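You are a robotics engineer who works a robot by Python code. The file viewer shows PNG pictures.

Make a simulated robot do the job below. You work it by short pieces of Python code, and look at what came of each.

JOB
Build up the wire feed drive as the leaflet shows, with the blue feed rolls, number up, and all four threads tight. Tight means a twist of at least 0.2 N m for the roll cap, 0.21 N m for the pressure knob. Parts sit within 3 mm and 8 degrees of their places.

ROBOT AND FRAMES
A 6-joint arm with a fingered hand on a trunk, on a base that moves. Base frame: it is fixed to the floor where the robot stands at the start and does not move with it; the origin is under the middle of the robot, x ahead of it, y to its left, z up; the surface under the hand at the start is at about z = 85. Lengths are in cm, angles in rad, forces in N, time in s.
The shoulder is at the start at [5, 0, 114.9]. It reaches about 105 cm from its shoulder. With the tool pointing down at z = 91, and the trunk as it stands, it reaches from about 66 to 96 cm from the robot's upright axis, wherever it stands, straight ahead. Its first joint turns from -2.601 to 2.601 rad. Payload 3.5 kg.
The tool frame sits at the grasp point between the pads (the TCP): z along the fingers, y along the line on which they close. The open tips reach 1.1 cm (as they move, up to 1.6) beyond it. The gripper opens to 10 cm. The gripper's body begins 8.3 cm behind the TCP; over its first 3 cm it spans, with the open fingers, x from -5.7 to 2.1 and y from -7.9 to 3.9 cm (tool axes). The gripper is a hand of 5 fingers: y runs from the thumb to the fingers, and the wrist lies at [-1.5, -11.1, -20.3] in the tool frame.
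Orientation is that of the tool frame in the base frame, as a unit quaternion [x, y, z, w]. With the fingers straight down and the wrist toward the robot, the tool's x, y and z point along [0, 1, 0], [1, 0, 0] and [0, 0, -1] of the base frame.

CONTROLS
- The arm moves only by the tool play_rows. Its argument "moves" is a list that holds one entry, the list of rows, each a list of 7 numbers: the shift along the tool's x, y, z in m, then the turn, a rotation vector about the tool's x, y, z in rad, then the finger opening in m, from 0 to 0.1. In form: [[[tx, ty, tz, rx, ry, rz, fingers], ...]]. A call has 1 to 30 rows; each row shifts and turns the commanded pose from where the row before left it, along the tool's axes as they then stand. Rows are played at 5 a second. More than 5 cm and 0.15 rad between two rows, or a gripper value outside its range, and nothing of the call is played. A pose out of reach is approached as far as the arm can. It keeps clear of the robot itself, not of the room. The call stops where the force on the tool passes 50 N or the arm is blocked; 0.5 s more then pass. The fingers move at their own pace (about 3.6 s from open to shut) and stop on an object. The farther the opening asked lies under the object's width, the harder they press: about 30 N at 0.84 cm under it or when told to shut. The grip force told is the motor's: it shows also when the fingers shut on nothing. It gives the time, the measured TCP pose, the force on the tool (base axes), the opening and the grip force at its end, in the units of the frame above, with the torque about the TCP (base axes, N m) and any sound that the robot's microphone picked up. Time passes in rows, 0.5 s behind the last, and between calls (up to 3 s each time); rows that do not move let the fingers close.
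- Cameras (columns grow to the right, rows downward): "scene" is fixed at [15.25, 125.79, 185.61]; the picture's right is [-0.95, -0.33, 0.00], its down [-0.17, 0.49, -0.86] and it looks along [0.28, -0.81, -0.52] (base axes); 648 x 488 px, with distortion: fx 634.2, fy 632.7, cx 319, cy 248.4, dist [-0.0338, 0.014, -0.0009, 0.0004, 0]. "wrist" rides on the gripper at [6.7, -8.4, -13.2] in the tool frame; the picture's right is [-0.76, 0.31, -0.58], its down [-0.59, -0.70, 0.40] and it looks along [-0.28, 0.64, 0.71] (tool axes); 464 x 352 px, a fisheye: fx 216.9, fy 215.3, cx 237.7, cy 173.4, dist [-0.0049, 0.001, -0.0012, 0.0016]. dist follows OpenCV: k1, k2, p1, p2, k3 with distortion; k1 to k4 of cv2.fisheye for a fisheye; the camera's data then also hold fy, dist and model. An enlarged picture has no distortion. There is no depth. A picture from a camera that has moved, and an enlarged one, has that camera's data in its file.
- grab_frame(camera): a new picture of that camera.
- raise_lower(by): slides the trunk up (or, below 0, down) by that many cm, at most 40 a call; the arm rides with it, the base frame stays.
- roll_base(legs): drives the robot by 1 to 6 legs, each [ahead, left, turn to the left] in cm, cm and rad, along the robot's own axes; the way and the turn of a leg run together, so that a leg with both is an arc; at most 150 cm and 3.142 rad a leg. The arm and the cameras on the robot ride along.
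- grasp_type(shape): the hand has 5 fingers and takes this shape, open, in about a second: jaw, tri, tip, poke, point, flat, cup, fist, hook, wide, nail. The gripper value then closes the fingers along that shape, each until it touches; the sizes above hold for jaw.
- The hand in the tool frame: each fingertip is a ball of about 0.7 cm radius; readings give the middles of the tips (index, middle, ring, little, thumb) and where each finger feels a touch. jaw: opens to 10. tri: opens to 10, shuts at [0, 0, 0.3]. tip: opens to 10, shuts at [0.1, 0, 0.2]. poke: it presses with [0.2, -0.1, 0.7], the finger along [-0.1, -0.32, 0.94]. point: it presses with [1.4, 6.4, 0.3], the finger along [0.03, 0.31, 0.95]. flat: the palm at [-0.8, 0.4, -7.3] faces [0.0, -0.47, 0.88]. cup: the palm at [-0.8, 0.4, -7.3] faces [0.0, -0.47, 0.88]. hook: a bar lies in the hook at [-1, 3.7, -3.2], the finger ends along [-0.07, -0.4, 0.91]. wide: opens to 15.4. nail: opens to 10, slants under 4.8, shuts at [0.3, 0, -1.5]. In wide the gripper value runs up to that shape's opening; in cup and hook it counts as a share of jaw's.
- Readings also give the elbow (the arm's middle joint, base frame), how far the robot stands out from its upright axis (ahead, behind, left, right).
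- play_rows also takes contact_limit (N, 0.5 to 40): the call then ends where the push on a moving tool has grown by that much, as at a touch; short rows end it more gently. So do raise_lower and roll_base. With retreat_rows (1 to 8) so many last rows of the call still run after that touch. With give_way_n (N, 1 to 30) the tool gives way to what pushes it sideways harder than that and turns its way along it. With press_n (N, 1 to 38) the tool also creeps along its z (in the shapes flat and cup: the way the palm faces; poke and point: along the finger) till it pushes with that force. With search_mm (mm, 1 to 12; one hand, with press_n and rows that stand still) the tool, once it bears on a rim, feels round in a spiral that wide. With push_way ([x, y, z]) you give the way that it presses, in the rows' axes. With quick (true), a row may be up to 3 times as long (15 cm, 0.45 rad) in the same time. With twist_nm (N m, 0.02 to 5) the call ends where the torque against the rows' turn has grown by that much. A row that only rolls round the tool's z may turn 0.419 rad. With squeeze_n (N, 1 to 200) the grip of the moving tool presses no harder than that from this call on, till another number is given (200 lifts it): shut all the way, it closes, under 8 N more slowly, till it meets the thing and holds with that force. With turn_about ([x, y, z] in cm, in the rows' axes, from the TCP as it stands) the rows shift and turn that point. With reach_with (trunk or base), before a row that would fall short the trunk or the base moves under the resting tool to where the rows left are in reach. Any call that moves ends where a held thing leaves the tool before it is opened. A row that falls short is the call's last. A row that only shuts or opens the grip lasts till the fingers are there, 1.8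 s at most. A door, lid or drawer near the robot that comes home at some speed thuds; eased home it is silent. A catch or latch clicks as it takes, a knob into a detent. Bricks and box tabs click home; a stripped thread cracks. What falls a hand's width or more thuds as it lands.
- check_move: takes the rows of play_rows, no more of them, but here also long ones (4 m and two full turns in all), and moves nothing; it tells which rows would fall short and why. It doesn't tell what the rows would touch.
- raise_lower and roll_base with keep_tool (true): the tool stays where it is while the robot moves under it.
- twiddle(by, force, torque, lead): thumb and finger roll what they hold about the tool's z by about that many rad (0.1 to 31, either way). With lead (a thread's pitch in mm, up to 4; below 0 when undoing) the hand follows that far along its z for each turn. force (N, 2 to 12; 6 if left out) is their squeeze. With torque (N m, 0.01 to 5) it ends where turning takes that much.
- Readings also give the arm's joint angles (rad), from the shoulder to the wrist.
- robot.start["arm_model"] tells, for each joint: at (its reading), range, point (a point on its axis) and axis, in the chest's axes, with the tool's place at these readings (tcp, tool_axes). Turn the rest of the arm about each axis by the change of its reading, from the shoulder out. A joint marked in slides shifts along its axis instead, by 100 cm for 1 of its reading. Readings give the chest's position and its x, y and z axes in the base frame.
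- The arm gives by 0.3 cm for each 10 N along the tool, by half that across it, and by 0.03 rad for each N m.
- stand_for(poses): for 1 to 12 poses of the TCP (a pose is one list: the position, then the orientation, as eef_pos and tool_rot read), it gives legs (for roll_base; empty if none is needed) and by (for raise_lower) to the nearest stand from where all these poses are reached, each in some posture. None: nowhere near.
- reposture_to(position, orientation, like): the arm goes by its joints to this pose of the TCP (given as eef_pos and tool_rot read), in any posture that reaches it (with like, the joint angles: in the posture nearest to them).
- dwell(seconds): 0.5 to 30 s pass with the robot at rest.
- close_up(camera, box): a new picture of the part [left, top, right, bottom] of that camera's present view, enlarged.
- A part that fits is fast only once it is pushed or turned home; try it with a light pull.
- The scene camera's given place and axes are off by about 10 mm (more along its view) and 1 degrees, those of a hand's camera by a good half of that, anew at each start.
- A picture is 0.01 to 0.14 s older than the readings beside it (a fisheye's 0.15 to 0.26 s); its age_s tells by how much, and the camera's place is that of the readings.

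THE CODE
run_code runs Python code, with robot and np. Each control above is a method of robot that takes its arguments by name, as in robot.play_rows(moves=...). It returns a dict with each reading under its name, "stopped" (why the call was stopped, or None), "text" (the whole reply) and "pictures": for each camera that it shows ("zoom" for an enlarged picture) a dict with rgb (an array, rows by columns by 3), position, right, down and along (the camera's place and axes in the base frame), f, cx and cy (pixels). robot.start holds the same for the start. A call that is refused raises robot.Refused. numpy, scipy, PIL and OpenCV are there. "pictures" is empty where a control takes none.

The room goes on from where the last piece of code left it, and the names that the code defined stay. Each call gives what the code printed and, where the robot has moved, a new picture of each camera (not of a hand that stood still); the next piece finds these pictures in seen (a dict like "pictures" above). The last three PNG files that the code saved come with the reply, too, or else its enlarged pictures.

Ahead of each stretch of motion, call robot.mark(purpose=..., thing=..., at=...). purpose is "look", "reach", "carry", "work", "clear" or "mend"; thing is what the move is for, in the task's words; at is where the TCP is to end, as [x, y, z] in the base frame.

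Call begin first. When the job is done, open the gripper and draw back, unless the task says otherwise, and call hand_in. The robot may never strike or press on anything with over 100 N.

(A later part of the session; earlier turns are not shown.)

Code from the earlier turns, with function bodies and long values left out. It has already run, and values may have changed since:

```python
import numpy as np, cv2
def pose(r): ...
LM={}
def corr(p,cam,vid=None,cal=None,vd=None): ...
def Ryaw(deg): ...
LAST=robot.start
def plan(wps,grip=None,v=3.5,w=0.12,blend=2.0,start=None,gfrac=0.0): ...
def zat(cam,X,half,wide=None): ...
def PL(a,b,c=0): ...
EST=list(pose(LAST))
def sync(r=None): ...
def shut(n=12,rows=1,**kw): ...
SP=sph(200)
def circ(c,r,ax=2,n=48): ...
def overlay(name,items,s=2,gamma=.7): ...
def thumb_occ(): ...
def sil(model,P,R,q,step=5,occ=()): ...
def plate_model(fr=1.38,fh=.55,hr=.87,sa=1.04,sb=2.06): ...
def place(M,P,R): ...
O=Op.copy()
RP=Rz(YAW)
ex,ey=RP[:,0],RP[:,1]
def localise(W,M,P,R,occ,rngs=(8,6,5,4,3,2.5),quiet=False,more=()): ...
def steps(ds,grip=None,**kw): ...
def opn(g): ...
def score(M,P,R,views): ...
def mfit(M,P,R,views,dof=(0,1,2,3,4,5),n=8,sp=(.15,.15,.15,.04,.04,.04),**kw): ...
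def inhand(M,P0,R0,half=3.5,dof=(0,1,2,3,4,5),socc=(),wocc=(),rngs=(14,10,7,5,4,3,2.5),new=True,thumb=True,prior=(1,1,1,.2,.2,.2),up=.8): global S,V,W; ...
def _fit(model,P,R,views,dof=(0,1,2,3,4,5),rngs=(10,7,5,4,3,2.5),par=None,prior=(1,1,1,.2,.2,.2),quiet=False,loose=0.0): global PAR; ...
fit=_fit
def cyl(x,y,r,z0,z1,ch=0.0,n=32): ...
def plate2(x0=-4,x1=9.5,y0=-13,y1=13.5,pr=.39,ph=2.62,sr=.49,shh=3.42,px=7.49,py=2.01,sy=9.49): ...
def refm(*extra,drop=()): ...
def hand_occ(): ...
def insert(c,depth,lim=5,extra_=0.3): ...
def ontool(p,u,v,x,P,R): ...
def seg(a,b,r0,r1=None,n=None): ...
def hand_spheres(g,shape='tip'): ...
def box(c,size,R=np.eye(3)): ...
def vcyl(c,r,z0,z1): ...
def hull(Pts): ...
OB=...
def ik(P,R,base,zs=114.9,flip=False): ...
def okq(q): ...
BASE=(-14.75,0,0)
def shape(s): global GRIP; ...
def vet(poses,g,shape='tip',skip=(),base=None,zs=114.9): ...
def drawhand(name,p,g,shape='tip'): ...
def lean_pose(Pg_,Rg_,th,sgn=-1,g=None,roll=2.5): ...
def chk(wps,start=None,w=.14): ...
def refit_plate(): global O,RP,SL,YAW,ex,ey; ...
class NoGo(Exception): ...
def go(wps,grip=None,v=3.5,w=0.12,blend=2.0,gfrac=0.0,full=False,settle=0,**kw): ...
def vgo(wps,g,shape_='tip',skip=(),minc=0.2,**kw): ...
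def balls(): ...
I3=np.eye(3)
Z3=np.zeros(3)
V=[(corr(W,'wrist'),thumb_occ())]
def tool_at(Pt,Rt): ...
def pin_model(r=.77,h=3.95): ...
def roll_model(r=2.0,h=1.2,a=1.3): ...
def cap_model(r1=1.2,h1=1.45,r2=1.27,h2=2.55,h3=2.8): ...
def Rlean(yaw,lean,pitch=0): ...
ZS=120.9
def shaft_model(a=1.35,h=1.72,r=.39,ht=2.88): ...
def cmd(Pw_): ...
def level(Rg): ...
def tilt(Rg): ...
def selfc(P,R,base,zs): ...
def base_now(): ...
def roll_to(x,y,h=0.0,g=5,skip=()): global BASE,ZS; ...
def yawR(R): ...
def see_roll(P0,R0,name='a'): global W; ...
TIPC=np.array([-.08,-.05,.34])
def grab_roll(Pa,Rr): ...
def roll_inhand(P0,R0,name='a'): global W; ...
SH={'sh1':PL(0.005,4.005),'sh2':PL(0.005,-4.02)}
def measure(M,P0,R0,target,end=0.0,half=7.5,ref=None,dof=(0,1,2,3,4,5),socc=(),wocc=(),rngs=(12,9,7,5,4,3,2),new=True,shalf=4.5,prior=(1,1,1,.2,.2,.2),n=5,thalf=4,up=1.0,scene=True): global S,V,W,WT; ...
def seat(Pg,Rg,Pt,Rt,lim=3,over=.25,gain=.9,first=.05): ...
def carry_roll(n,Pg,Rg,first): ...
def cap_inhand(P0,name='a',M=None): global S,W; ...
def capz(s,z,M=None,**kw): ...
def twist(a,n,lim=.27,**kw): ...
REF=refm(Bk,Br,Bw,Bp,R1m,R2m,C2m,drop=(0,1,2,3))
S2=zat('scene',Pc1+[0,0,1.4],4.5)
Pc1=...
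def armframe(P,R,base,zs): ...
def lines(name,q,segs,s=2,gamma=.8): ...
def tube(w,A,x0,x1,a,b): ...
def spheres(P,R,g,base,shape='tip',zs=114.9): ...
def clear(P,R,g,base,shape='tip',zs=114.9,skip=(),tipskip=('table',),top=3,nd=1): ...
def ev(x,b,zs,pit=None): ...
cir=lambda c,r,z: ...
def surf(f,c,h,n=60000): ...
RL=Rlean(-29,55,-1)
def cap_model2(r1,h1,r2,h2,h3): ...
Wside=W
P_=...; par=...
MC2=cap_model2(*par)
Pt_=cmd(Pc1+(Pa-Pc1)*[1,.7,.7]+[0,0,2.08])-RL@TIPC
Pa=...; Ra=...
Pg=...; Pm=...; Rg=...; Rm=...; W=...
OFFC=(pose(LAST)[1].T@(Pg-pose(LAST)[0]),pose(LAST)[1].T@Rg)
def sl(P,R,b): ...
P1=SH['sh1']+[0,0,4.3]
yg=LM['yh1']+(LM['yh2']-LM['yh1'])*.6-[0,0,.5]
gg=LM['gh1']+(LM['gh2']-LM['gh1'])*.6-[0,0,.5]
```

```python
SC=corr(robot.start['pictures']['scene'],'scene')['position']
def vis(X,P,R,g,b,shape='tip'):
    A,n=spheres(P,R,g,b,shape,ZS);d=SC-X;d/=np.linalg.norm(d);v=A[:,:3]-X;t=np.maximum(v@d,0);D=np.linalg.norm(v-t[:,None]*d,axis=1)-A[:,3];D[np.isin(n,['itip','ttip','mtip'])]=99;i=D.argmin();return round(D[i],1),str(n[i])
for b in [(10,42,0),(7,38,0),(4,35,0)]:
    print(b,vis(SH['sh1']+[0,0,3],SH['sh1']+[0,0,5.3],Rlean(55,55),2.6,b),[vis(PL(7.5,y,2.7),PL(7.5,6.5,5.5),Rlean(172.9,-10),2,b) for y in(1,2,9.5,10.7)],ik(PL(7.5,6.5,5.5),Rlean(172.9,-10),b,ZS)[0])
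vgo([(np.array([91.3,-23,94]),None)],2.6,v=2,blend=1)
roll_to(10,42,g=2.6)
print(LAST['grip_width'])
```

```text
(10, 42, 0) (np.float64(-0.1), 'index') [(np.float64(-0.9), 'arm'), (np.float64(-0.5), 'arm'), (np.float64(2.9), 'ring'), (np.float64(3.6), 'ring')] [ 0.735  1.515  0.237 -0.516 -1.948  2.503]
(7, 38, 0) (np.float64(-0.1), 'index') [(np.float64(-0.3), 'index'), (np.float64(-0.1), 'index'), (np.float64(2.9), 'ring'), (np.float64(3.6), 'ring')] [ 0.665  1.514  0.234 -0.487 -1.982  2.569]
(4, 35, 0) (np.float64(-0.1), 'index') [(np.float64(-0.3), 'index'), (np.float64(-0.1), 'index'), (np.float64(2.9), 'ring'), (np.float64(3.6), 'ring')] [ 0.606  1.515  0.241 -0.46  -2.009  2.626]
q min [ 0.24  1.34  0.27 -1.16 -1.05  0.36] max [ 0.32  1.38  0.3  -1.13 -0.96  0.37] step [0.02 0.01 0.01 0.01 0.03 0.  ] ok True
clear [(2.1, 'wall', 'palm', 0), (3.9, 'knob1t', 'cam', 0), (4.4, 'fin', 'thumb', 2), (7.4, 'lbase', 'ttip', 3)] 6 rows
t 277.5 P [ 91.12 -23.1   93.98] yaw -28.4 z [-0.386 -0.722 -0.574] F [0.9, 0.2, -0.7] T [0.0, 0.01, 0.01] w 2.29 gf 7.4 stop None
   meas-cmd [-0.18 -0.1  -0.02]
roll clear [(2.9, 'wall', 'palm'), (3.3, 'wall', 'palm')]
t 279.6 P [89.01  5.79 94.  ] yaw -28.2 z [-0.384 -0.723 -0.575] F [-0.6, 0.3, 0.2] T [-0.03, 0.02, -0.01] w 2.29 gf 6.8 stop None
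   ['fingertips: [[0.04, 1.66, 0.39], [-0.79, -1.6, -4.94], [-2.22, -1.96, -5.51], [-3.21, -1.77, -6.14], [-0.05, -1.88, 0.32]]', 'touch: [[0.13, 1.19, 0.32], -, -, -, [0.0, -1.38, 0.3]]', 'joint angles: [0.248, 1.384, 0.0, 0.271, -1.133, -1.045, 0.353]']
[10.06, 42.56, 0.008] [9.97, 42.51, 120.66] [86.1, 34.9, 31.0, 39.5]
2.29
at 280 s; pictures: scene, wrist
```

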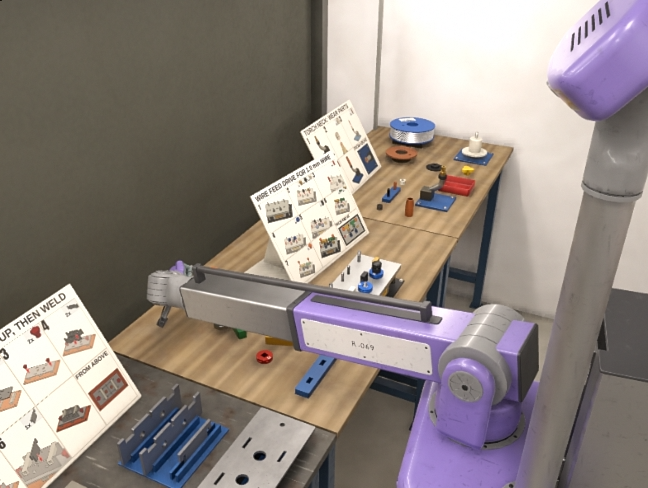

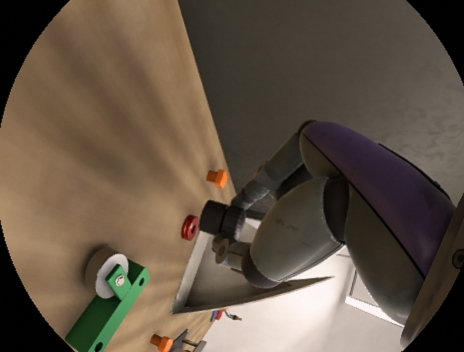

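```python
wide=robot.grab_frame(camera='wrist')['pictures']['wrist'];Wg4=zat('wrist',[80,7.5,86.5],5,wide)
Pm,Rm=pose(LAST);P0=Pm+Rm@OFFC[0];W=zat('wrist',P0+[0,0,1.4],4,wide)
Pg,Rg=mfit(MC2,P0,Rm@OFFC[1],[(corr(W,'wrist'),thumb_occ())],dof=(0,1,2,3,4),prior=(.2,.2,.2,.05,.05,.05),sp=(.1,.1,.1,.02,.02,.02),n=6,rngs=(14,10,7,5,3,2));print(Pg-P0,Rg[:,2])
overlay('a.png',[(corr(W,'wrist'),[(MC2,Pg,Rg,[])]),(Wg4,[])],gamma=.5)
qs=corr(robot.start['pictures']['scene'],'scene');Pb=SH['sh1']+[0,0,3.2];X,_=sil(MC2,Pb,I3,qs);X=X+Pb
X=np.vstack([circ([0,0,0],1.26)[::4],circ([0,0,1.2],1.26)[::4]])+Pb;dd=(SC-Pb)[:2];X=X[(X-Pb)[:,:2]@dd>-10]
for y in(25,35,45,55,65,72):
    R_=Rlean(y,55);P_=Pb-R_@OFFC[0];print(y,np.mean([vis(x,P_,R_,2.4,BASE)[0]>0 for x in X]).round(2),ik(P_,R_,BASE,ZS)[0].round(2),round(selfc(P_,R_,BASE,ZS),1),clear(P_-[0,0,1.2],R_,4.2,BASE,'tip',ZS,skip=('sh1','roll1','sh1q')))
```

```text
score 0.76
[0.313 0.059 0.02 ] [-0.014  0.042  0.999]
25 0.25 [ 1.2   1.34  0.    1.13 -0.79 -2.59] 8.8 [(0.9, 'gwhite', 'itip'), (2.6, 'pin', 'index'), (2.7, 'sh1f', 'ttip')]
35 0.0 [ 1.26  1.35  0.02  1.14 -0.99 -2.7 ] 8.5 [(0.7, 'gwhite', 'itip'), (2.7, 'gblack', 'ttip'), (2.7, 'pin', 'index')]
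45 0.17 [ 1.29  1.36  0.05  1.14 -1.19 -2.78] 8.3 [(0.5, 'gwhite', 'itip'), (2.4, 'gblack', 'ttip'), (2.7, 'sh1f', 'ttip')]
55 0.33 [ 1.32  1.38  0.08  1.12 -1.37 -2.86] 8.1 [(0.4, 'gwhite', 'itip'), (2.1, 'gblack', 'ttip'), (2.7, 'sh1f', 'ttip')]
65 0.33 [ 1.33  1.39  0.11  1.09 -1.54 -2.93] 8.0 [(0.5, 'gwhite', 'itip'), (1.7, 'gblack', 'ttip'), (2.7, 'sh1f', 'ttip')]
72 0.5 [ 1.33  1.39  0.14  1.07 -1.65 -2.98] 7.9 [(0.7, 'gwhite', 'itip'), (1.5, 'gblack', 'ttip'), (2.7, 'sh1f', 'ttip')]
at 280 s; pictures: a.png
```

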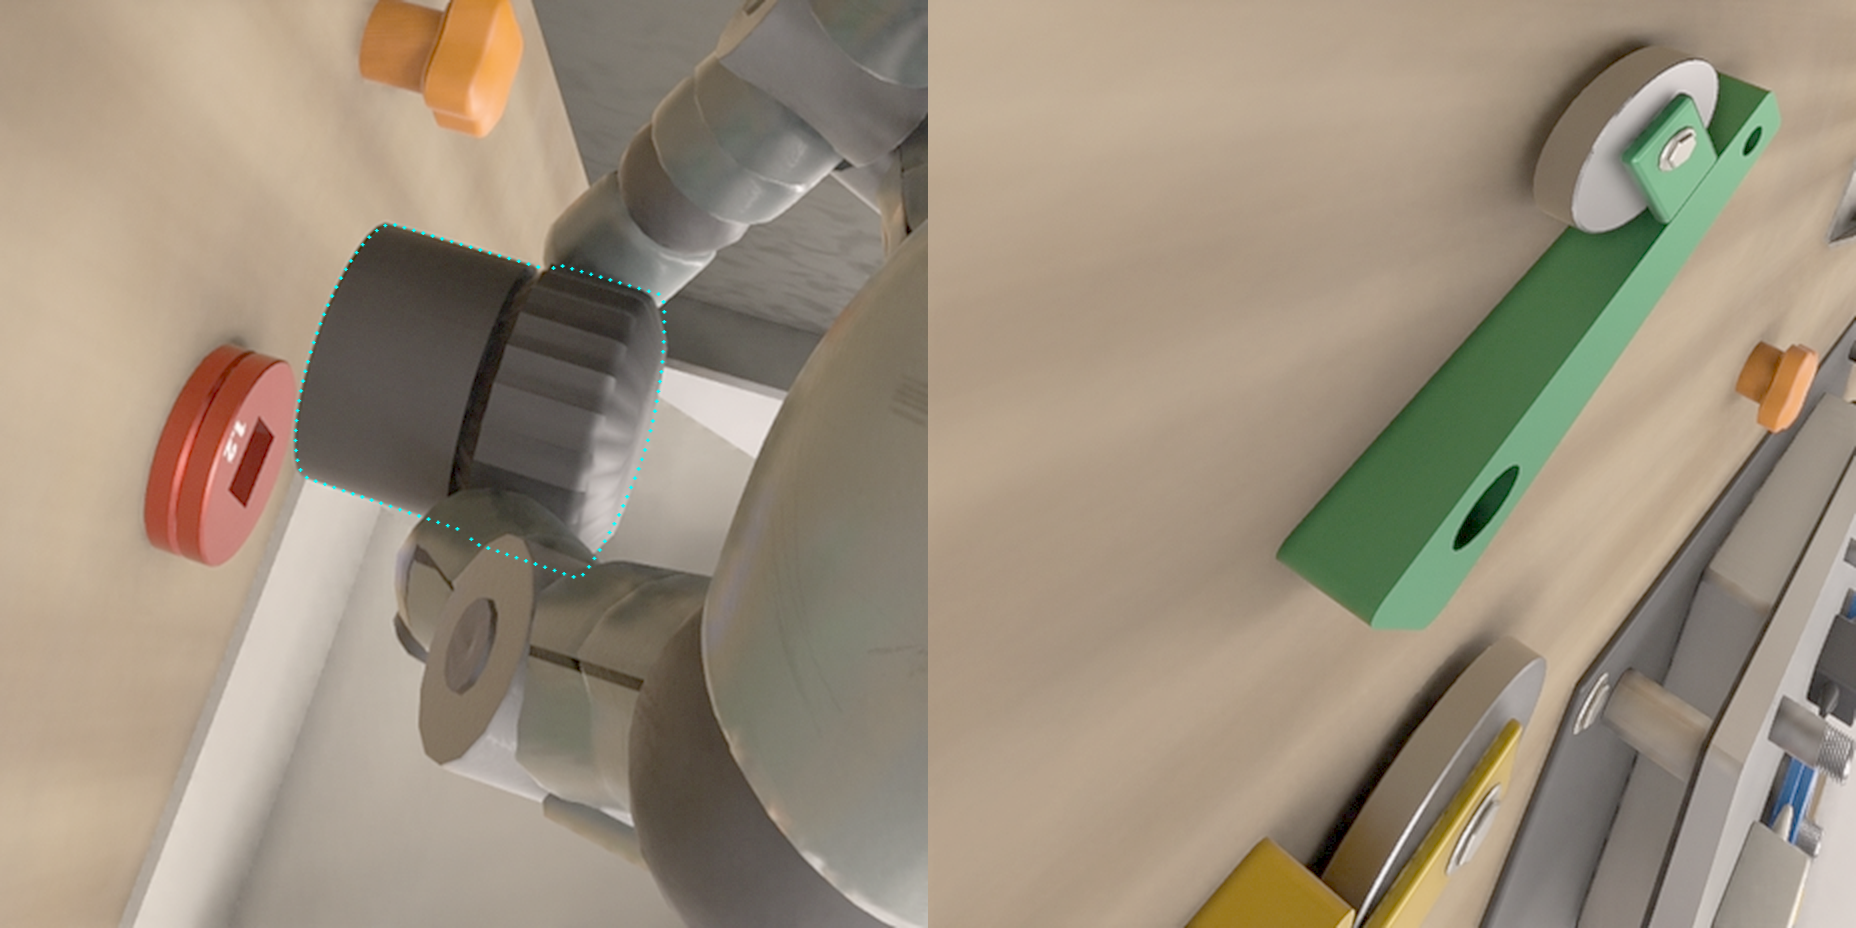

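```python
Rf=Rlean(58,55,-1);offc=TIPC+RL.T@np.array([0,0,-1.95]);Ph=SH['sh1']+[0,0,3.45]-Rf@offc
vgo([(np.array([76,-1,99]),Rlean(5,55,-1)),(np.array([60,-8,101]),Rlean(42,55,-1)),(Ph+[0,0,3],Rf),(Ph,Rf)],2.4,skip=('sh1',),v=2.6,w=.075,blend=1.6,settle=4,full=True)
def hocc(g=2.4,shape='tip'):
    P,R=pose(LAST);S_=hand_spheres(g,shape);out=[]
    for n in('itip','ttip','mtip','index','middle','thumb','ring'):
        l=S_.get(n,[])
        for i in range(len(l)):
            pr=[l[i]]+([l[i+1]] if i+1<len(l) and np.linalg.norm(np.array(l[i][:3])-l[i+1][:3])<2 else [])
            out.append(np.vstack([np.array(c[:3])+c[3]*SP[::3] for c in pr])@R.T+P)
    return out
P0=SH['sh1']+[0,0,3.45]
W=zat('wrist',P0+[0,0,-1],9);WT=zat('wrist',P0+[0,0,0],4);S=zat('scene',P0,4.5)
overlay('a.png',[(corr(W,'wrist'),[(MC2,P0,I3,[]),(REF,O,RP,[])]),(corr(WT,'wrist'),[(MC2,P0,I3,[]),(REF,O,RP,[])])]);overlay('b.png',[(corr(S,'scene'),[(MC2,P0,I3,[]),(REF,O,RP,[])])])
```

```text
q min [ 0.26  1.38  0.04 -1.13 -1.45 -2.88] max [ 1.33  1.44  0.26  1.12 -0.31  0.33] step [0.06 0.03 0.03 0.38 0.12 0.42] ok True
clear [(2.2, 'gwhite', 'itip', 23), (2.6, 'gblack', 'ttip', 23), (2.8, 'roll1', 'ttip', 23), (4.7, 'st1', 'itip', 18)] 24 rows
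t 286.0 P [ 48.55 -10.85  96.88] yaw 59.1 z [ 0.704 -0.42  -0.572] F [-0.3, 0.6, -0.1] T [0.02, 0.0, 0.03] w 2.29 gf 7.4 stop None
   meas-cmd [ 0.106  0.058 -0.196]
   ['mean force: [0.14, 0.16, -0.17]', 'fingertips: [[-0.01, 1.64, 0.31], [-0.79, -1.6, -4.94], [-2.22, -1.96, -5.51], [-3.21, -1.77, -6.14], [0.02, -1.89, 0.28]]', 'touch: [[0.03, 1.19, 0.3], -, -, -, [-0.06, -1.39, 0.28]]', 'joint angles: [1.321, 1.381, 0.0, 0.098, 1.114, -1.438, -2.885]', "joints allow a turn about the tool's z of: [1.745, -0.175]"]
at 286 s; pictures: scene, wrist, a.png, b.png
```

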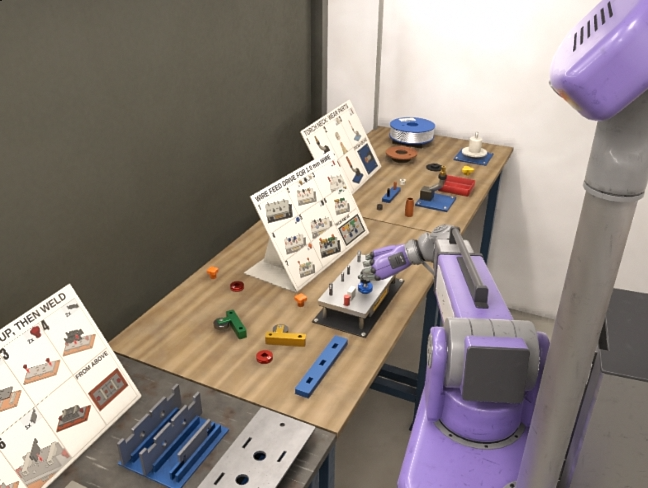

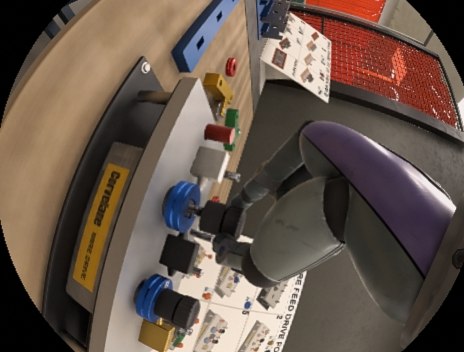

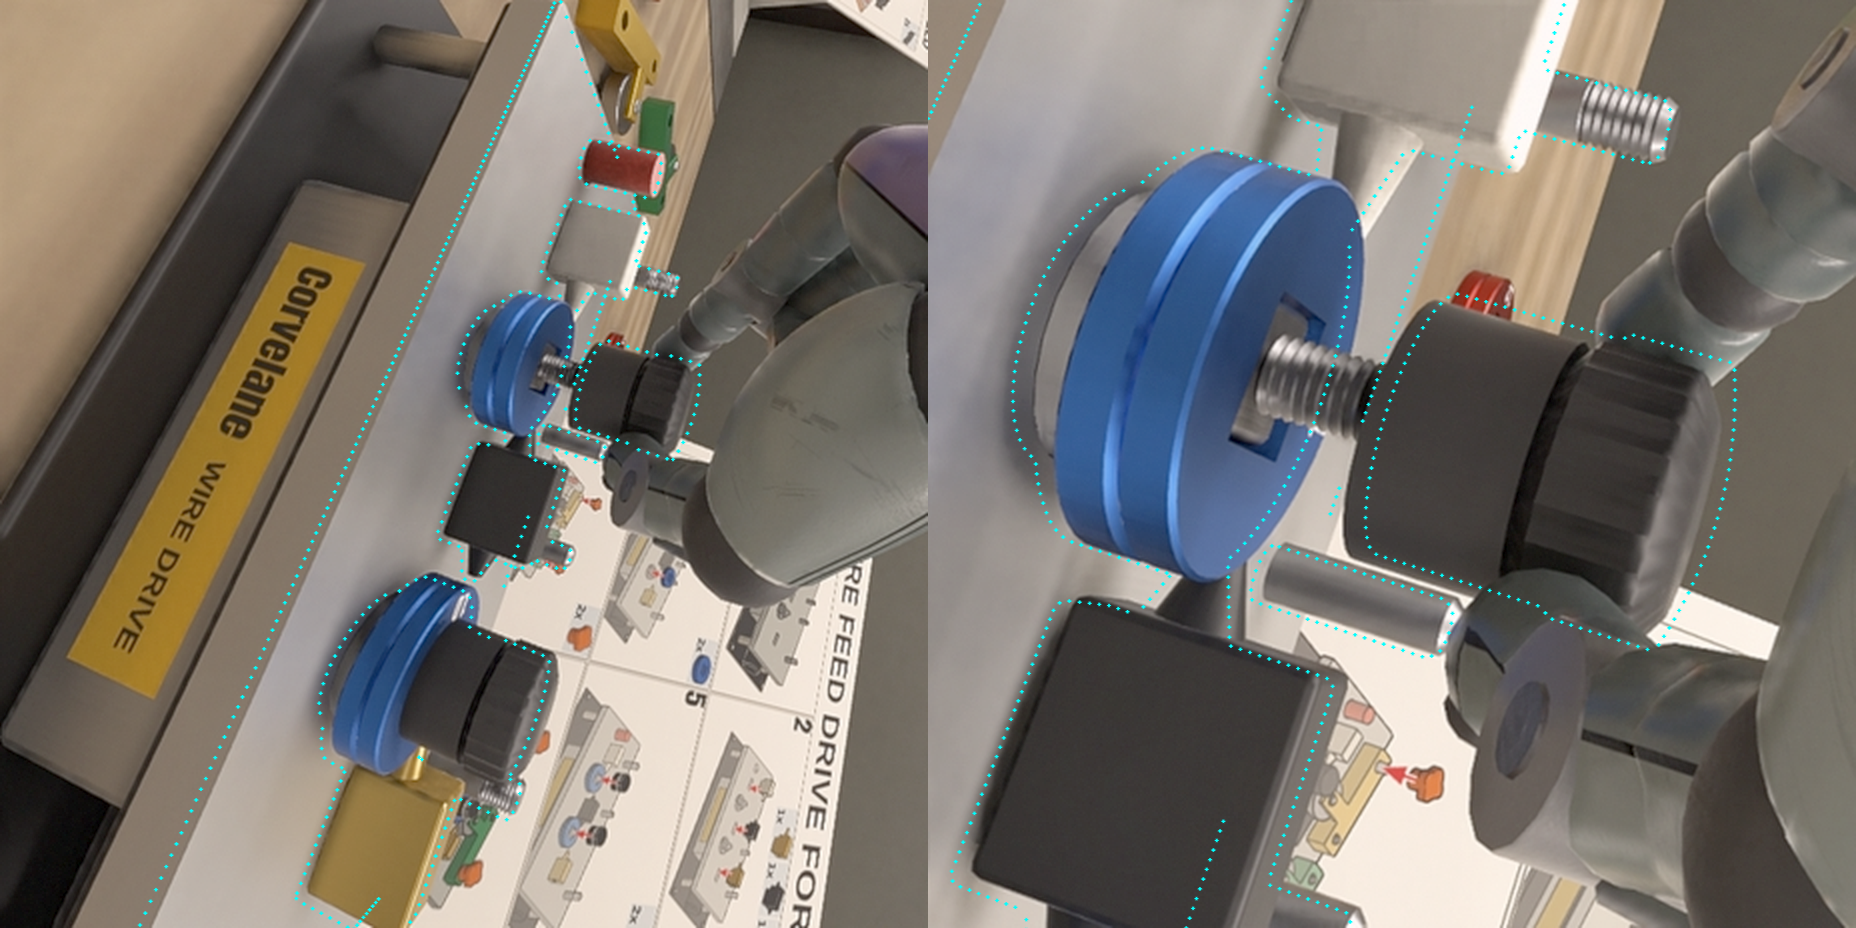

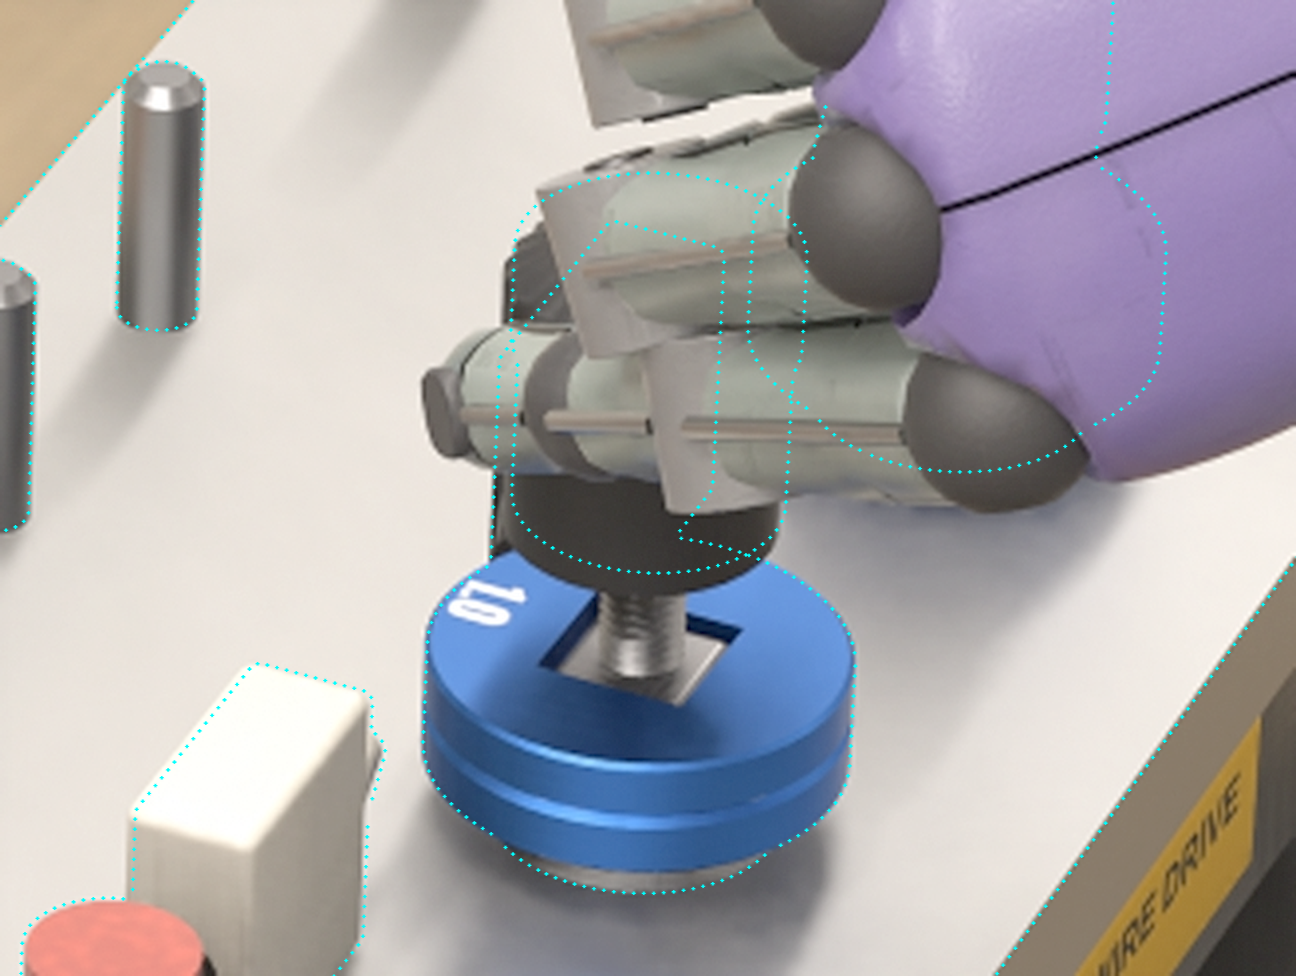

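```python
Pg,Rg=measure(MC2,SH['sh1']+[.05,0,3.2],RP,SH['sh1'],0,dof=(0,1,2,3,4),prior=(.5,.5,.3,.03,.03,.03),up=.5,thalf=4,socc=hocc(),half=9)
```

```text
fit n 378 inl 0.92 med 0.25 bias -0.0 shift [0. 0. 0.] par []
  view shift [-0.166 -0.073 -0.085] [ 0.002 -0.001 -0.002]
  score 0.69
hand camera alone [-0.098 -0.188  3.201] [ 0.7 -1.6 -0.1]
  score 0.55
offset [-0.036 -0.183  3.195] angles [ 0.7 -2.4 -0.2] end [-0.036 -0.183  3.195]
at 286 s; pictures: a.png, b.png
```

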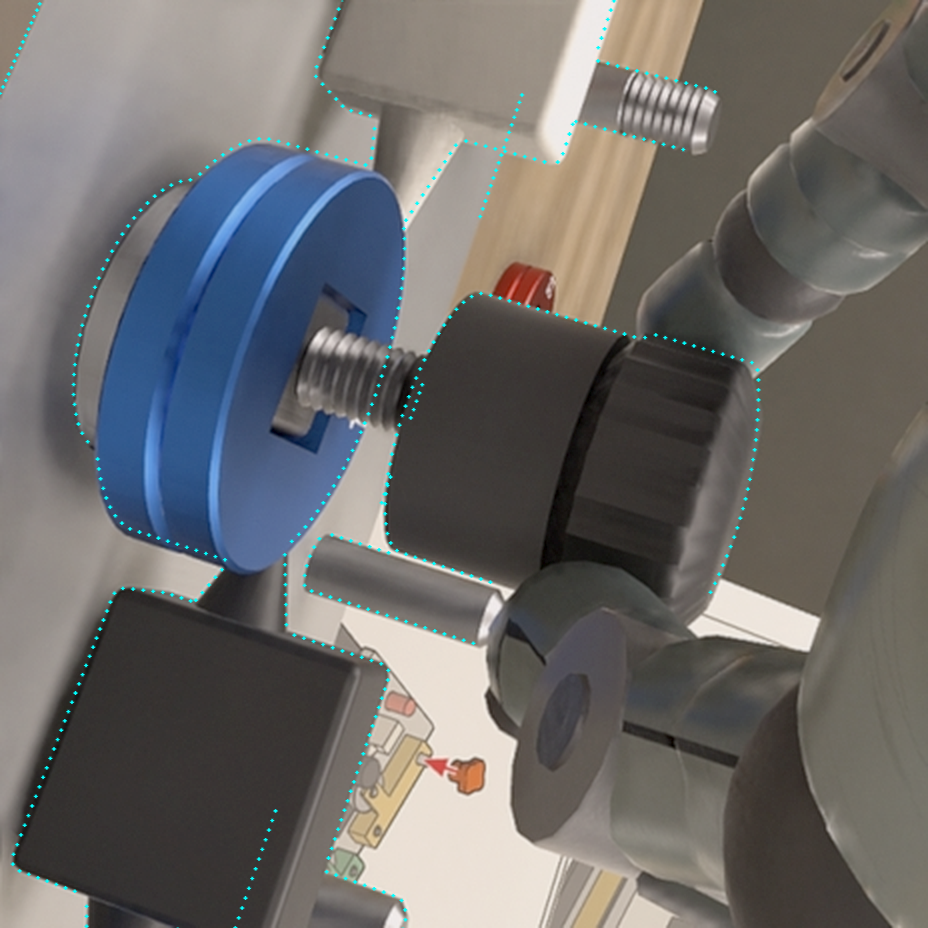

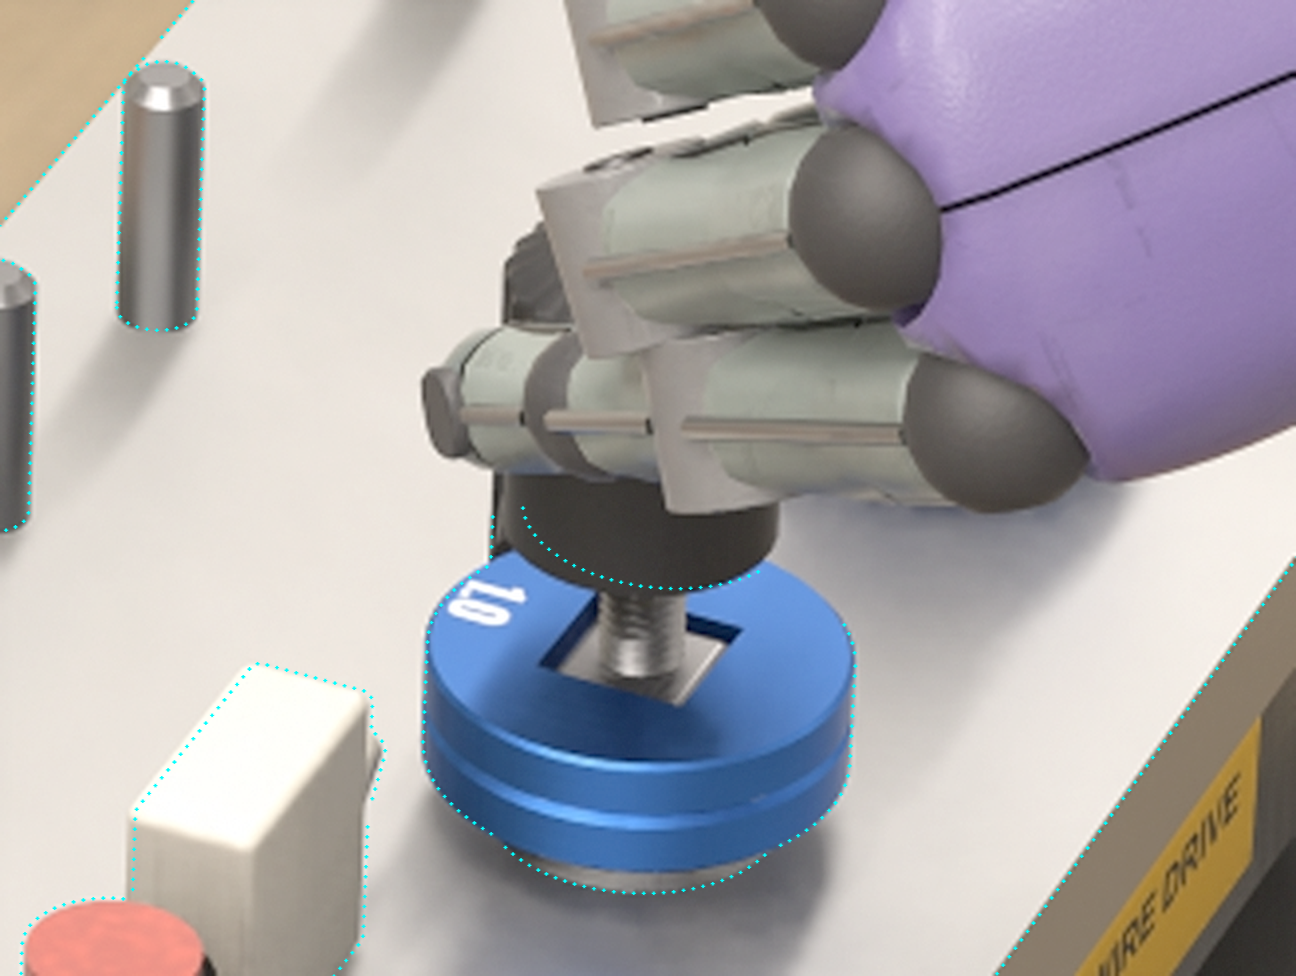

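```python
z0=LAST['eef_pos'][2]
steps([-.15*ex+.19*ey,[0,0,-.05],[0,0,-.1]]+[[0,0,-.12]]*11,contact_limit=2,full=True)
print('went',z0-LAST['eef_pos'][2])
P0=SH['sh1']+[0,0,3.2-(z0-LAST['eef_pos'][2])]
Pg,Rg=measure(MC2,P0,RP,SH['sh1'],0,dof=(0,1,2,3,4),prior=(.1,.5,.3,.03,.03,.03),up=.5,thalf=4,socc=hocc(),half=9,scene=False)
overlay('b.png',[(corr(S,'scene'),[(MC2,np.array([*P0[:2],Pg[2]]),I3,[])])])
```

```text
t 289.0 P [ 48.37 -10.67  95.98] yaw 59.0 z [ 0.704 -0.416 -0.576] F [-1.3, -0.5, 0.2] T [0.01, 0.0, -0.03] w 2.23 gf 6.5 stop stopped in row 13: the force on the tool changed by as much as was asked; the commanded pose now lies on the row's line, as far along as the tool got
   meas-cmd [0.02  0.013 0.433]
   ['fingertips: [[0.07, 1.58, 0.36], [-0.79, -1.6, -4.94], [-2.22, -1.96, -5.51], [-3.21, -1.77, -6.14], [0.06, -2.08, 0.35]]', 'touch: [[0.01, 1.18, 0.11], -, -, -, [0.03, -1.39, 0.3]]', 'joint angles: [1.323, 1.363, 0.0, 0.098, 1.115, -1.431, -2.901]', "joints allow a turn about the tool's z of: [1.745, -0.175]", "stopped in row 13: the force on the tool changed by as much as was asked; the commanded pose now lies on the row's line, as far along as the tool got"]
went 0.8999999999999915
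fit n 339 inl 0.95 med 0.24 bias -0.01 shift [0. 0. 0.] par []
  view shift [ 0.008 -0.081 -0.023] [ 0.    -0.    -0.001]
  score 0.67
hand camera alone [-0.305 -0.04   2.308] [ 0.9 -1.9  0.1]
offset [-0.305 -0.04   2.308] angles [ 0.9 -1.9  0.1] end [-0.305 -0.04   2.308]
at 289 s; pictures: scene, wrist, a.png, b.png
```

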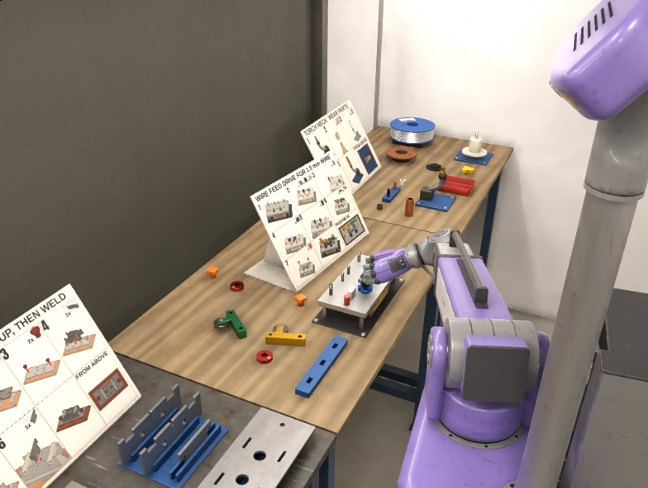

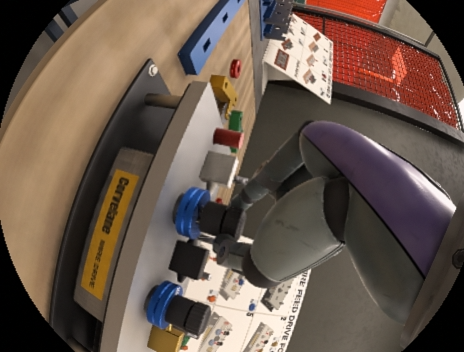

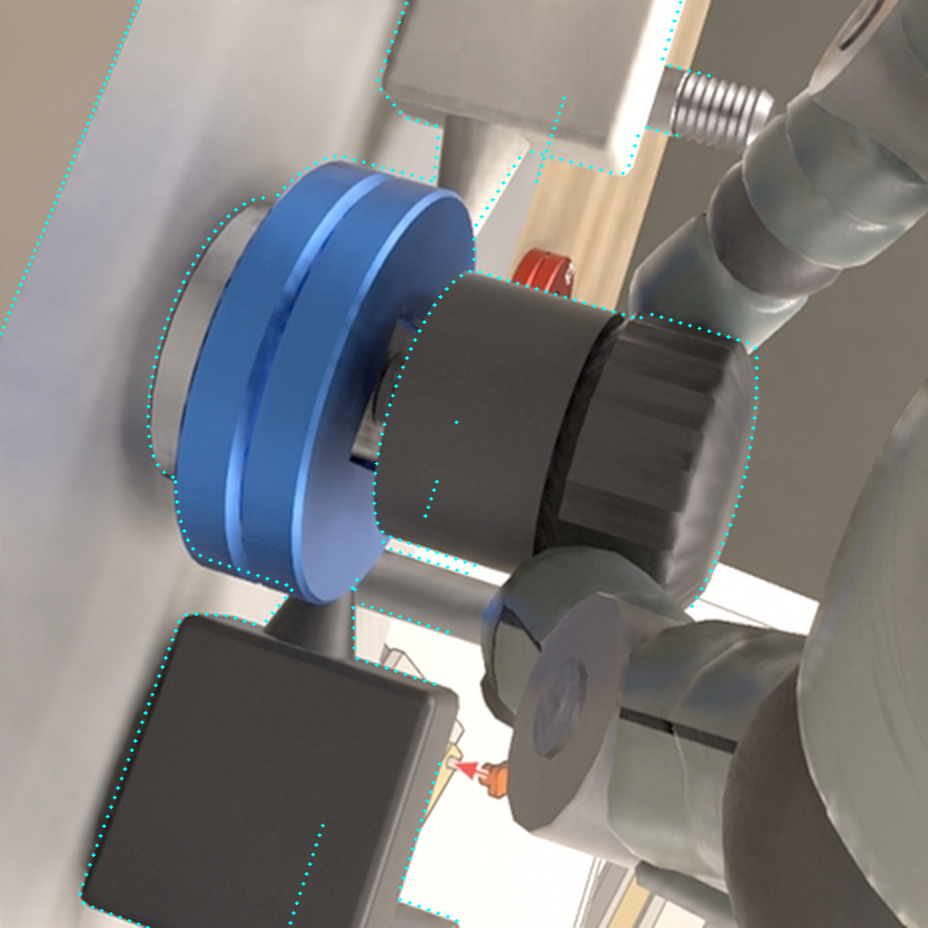

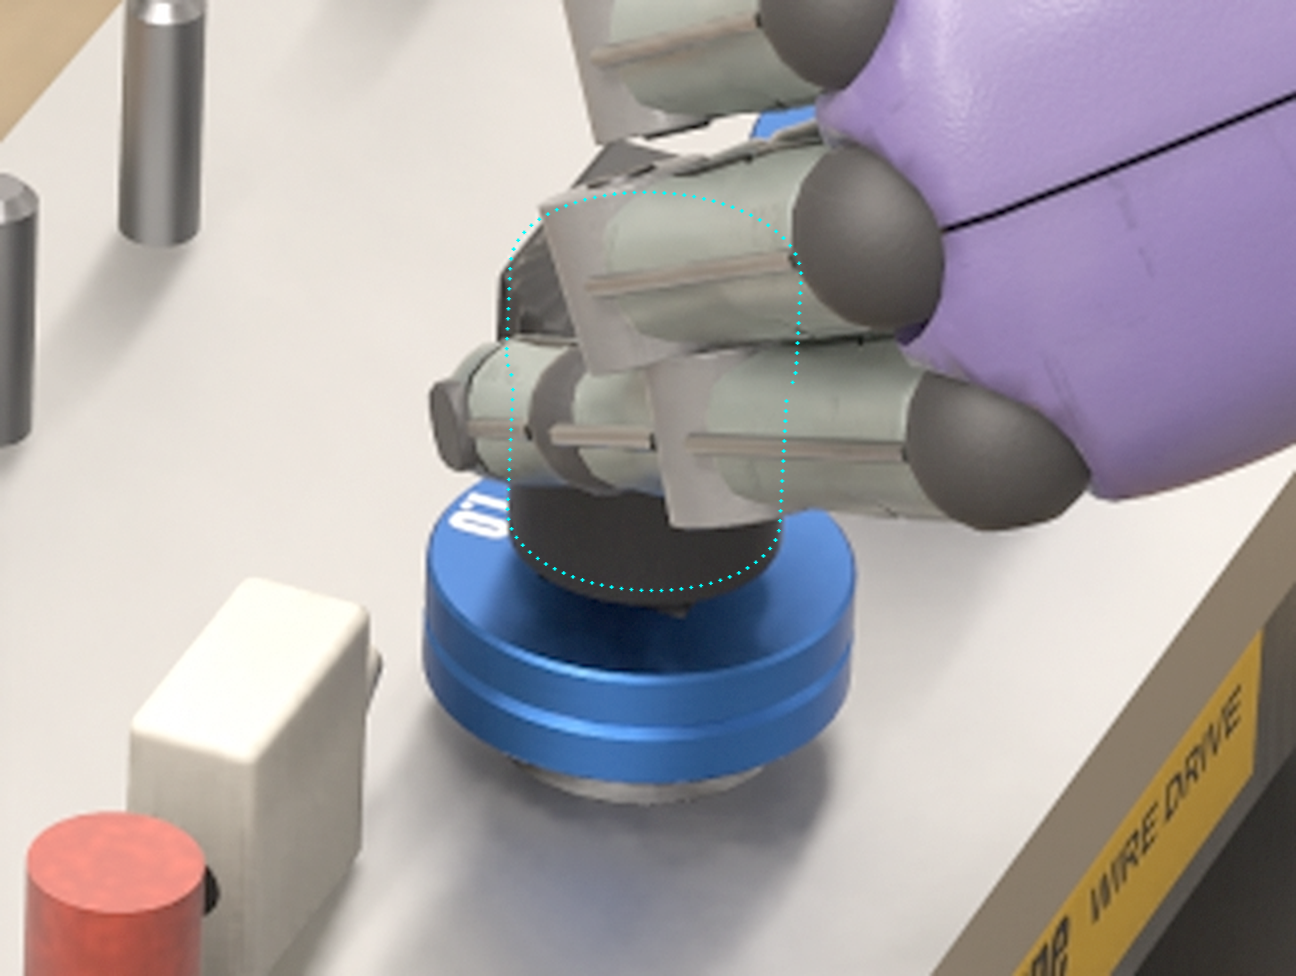

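```python
Cg=SH['sh1']+[0,0,2.1+2.1];dE=np.array([0,.08,.05])
wp=[(Cg+dE+[0,0,z]-R_@TIPC,R_) for R_,z in((Rlean(42,44),.45),(Rlean(20,25),.4),(Rlean(-7,0),0))]
_,ps=plan(wp,None,2,.08,1,start=tuple(EST));print([round(selfc(p,r,BASE,ZS),1) for p,r in ps]);print(vet(ps,4.3,'tip',('sh1',),BASE,ZS))
robot.mark(purpose='reach',thing='second roll cap',at=[float(x) for x in wp[-1][0]])
opn(4.0)
vgo(wp,4.3,skip=('sh1',),v=2,w=.08,blend=1,settle=3,full=True)
Pg,Rg=capz('sh1',2.1,MC2)
def intool(Pw): return pose(LAST)[1].T@(Pw-pose(LAST)[0]-(V[0][0]['position']-corr(W,'wrist')['position']))
print('cap in tool',intool(Pg+[0,0,2.1]))
```

```text
[8.0, 7.7, 7.4, 7.0, 6.6, 6.1, 5.5, 5.0, 4.5, 4.0, 3.4, 2.9, 2.4, 2.0, 1.5, 1.1, 0.6, 0.3, 0.0, -0.0, 0.0]
q min [ 1.18  1.37  0.06  0.59 -1.42 -2.87] max [ 1.32  1.5   0.1   1.11 -1.13 -1.18] step [0.02 0.01 0.01 0.05 0.05 0.1 ] ok True
clear [(0.8, 'gwhite', 'itip', 0), (1.8, 'roll1', 'ttip', 0), (1.9, 'gblack', 'itip', 19), (2.5, 'sh1q', 'ttip', 2)] 21 rows
True
t 290.6 P [ 48.41 -10.62  96.  ] yaw 59.0 z [ 0.704 -0.421 -0.572] F [-0.3, 0.2, -0.9] T [0.0, 0.03, 0.01] w 4.2 gf 0.2 stop None
   meas-cmd [0.04 0.05 0.02]
q min [ 1.18  1.37  0.06  0.59 -1.42 -2.87] max [ 1.32  1.5   0.1   1.11 -1.13 -1.18] step [0.02 0.01 0.01 0.05 0.05 0.1 ] ok True
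clear [(0.8, 'gwhite', 'itip', 0), (1.8, 'roll1', 'ttip', 0), (1.9, 'gblack', 'itip', 19), (2.5, 'sh1q', 'ttip', 2)] 21 rows
t 295.5 P [ 48.91 -11.15  96.14] yaw -7.1 z [ 0.006 -0.    -1.   ] F [0.2, -0.5, -0.2] T [0.0, -0.02, 0.02] w 4.21 gf 0.1 stop None
   meas-cmd [ 0.154 -0.186  0.004]
   ['mean force: [-0.12, 0.42, -0.08]', 'fingertips: [[0.07, 2.69, 0.4], [-0.88, -1.15, -3.3], [-2.3, -1.71, -4.12], [-3.28, -1.55, -4.89], [-0.02, -2.83, 0.27]]', 'joint angles: [1.178, 1.496, 0.0, 0.103, 0.599, -1.201, -1.187]', "joints allow a turn about the tool's z of: [3.142, -1.396]"]
fit n 249 inl 0.88 med 0.22 bias 0.01 shift [0. 0. 0.] par []
  view shift [-0.003 -0.008 -0.034] [ 0.001 -0.     0.   ]
  score 0.71
hand camera alone [-0.013  0.004  2.116] [-0.7 -1.3  0. ]
  score 0.59
offset [-0.029  0.021  2.145] angles [-0.1 -0.5 -0. ] end [-0.029  0.021  2.145]
cap in tool [ 0.045 -0.239  0.314]
at 296 s; pictures: scene, wrist, a.png, b.png
```

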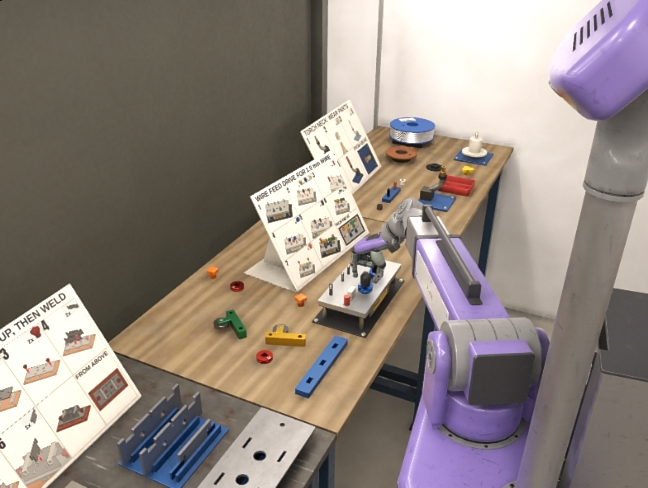

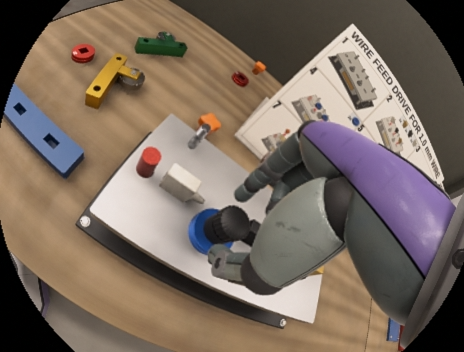

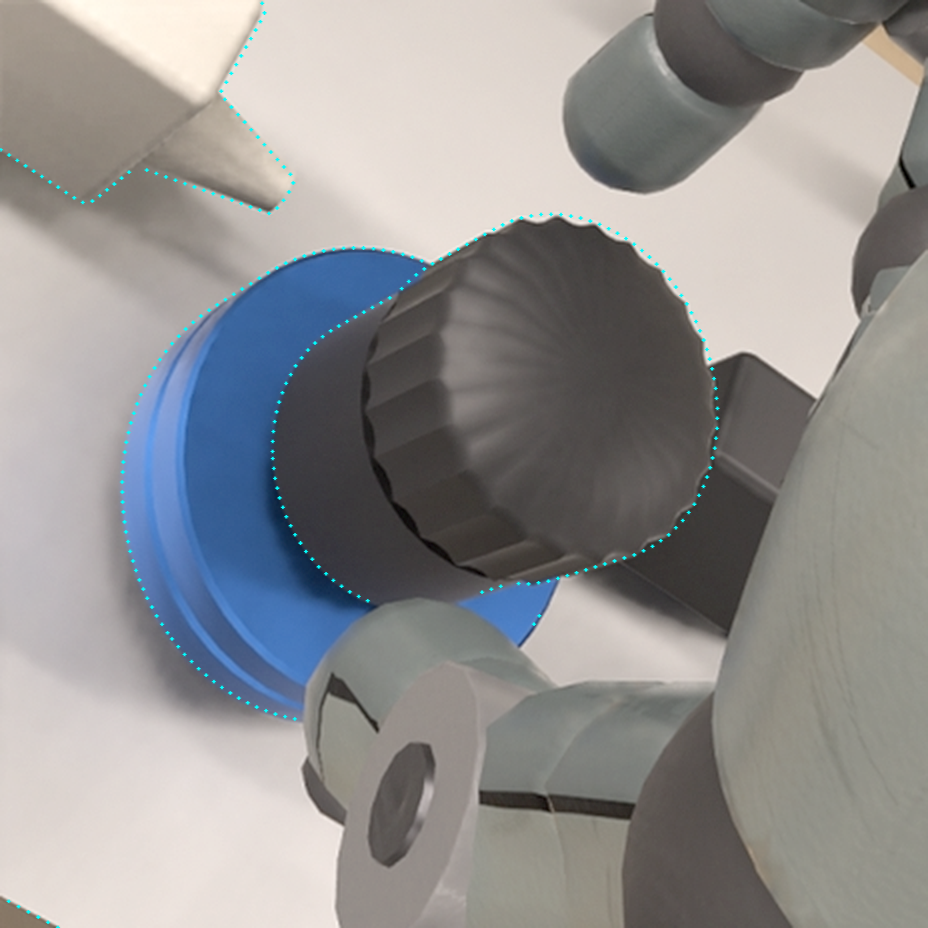

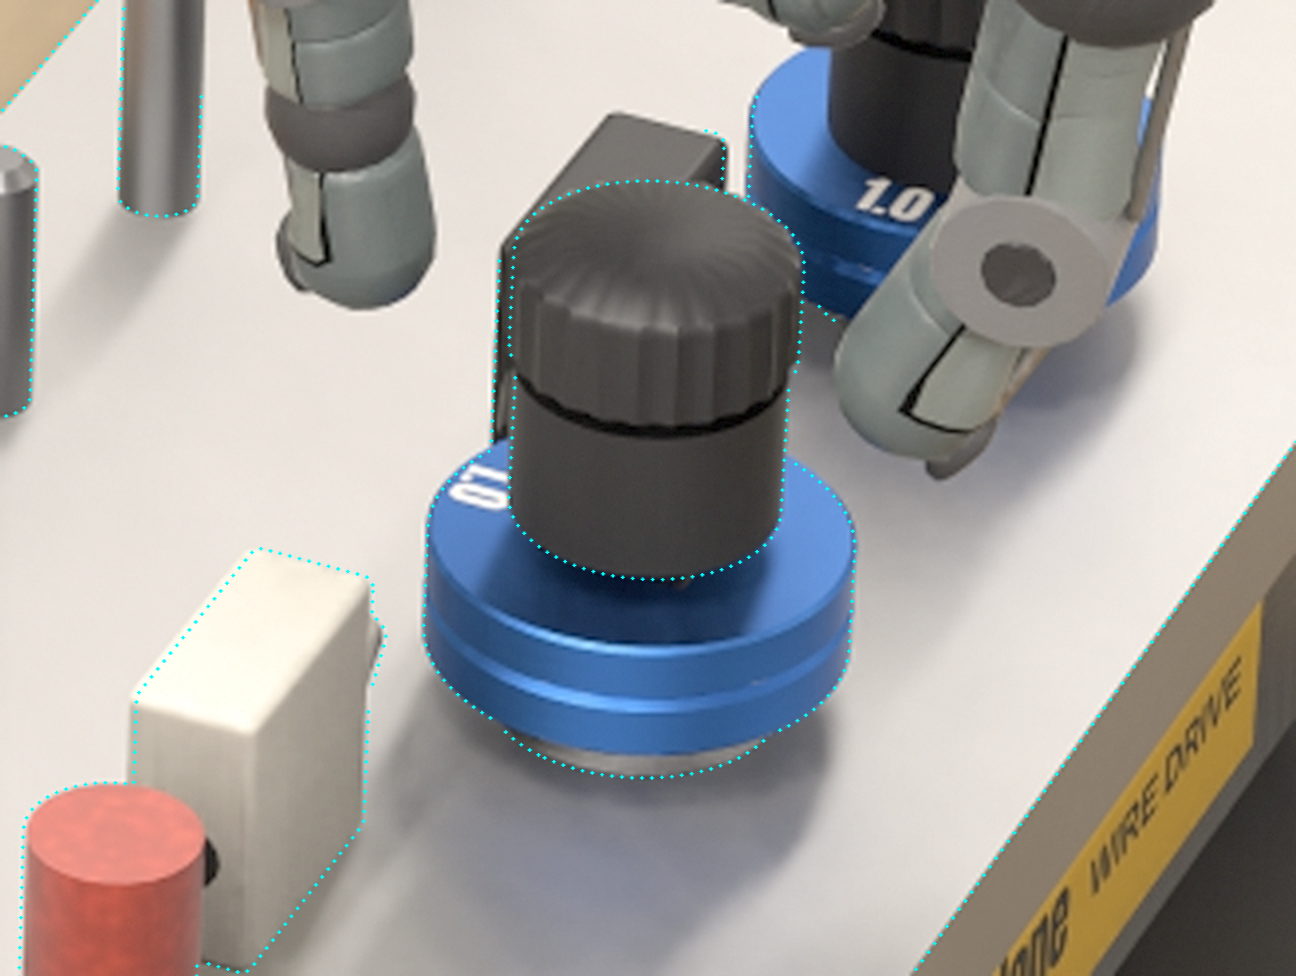

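```python
steps([EST[1]@[.1,-.2,.05]],grip=3.4)
robot.mark(purpose='work',thing='second roll cap',at=[float(x) for x in EST[0]-[0,0,.35]])
r=robot.twiddle(by=16,force=8,torque=0.08,lead=1.5);sync(r);GRIP=LAST['grip_width']
Pg,Rg=capz('sh1',1.8,MC2);print('cap in tool',intool(Pg+[0,0,2.1]))
```

```text
t 296.2 P [ 48.68 -10.85  95.98] yaw -7.0 z [ 0.006 -0.    -1.   ] F [-0.6, -0.7, -0.5] T [0.03, -0.01, 0.03] w 3.83 gf 0.0 stop None
   meas-cmd [ 0.095  0.009 -0.107]
t 339.0 P [ 48.69 -10.86  95.73] yaw -7.1 z [ 0.006 -0.    -1.   ] F [0.5, -0.4, 0.3] T [-0.02, 0.0, -0.01] w 3.26 gf 0.0 stop the twist at the wrist rose to the torque asked for
   ['mean force: [0.29, -0.16, -0.07]', 'fingertips: [[0.0, 2.14, 0.37], [-0.87, -1.36, -3.69], [-2.26, -1.81, -4.37], [-3.3, -1.63, -5.35], [0.02, -2.19, 0.27]]', 'joint angles: [1.182, 1.489, 0.0, 0.101, 0.6, -1.196, -1.192]', 'fingers rolled: 14.294', 'strokes: 20', 'stopped: the twist at the wrist rose to the torque asked for']
fit n 262 inl 0.85 med 0.25 bias -0.0 shift [0. 0. 0.] par []
  view shift [-0.01  -0.113 -0.022] [ 0.    -0.     0.001]
  score 0.74
hand camera alone [ 0.004 -0.014  1.755] [-1.1 -2.1  0. ]
  score 0.60
offset [ 0.001 -0.01   1.771] angles [-1.2 -2.2  0. ] end [ 0.001 -0.01   1.771]
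cap in tool [-0.139  0.042  0.291]
at 339 s; pictures: scene, wrist, a.png, b.png
```

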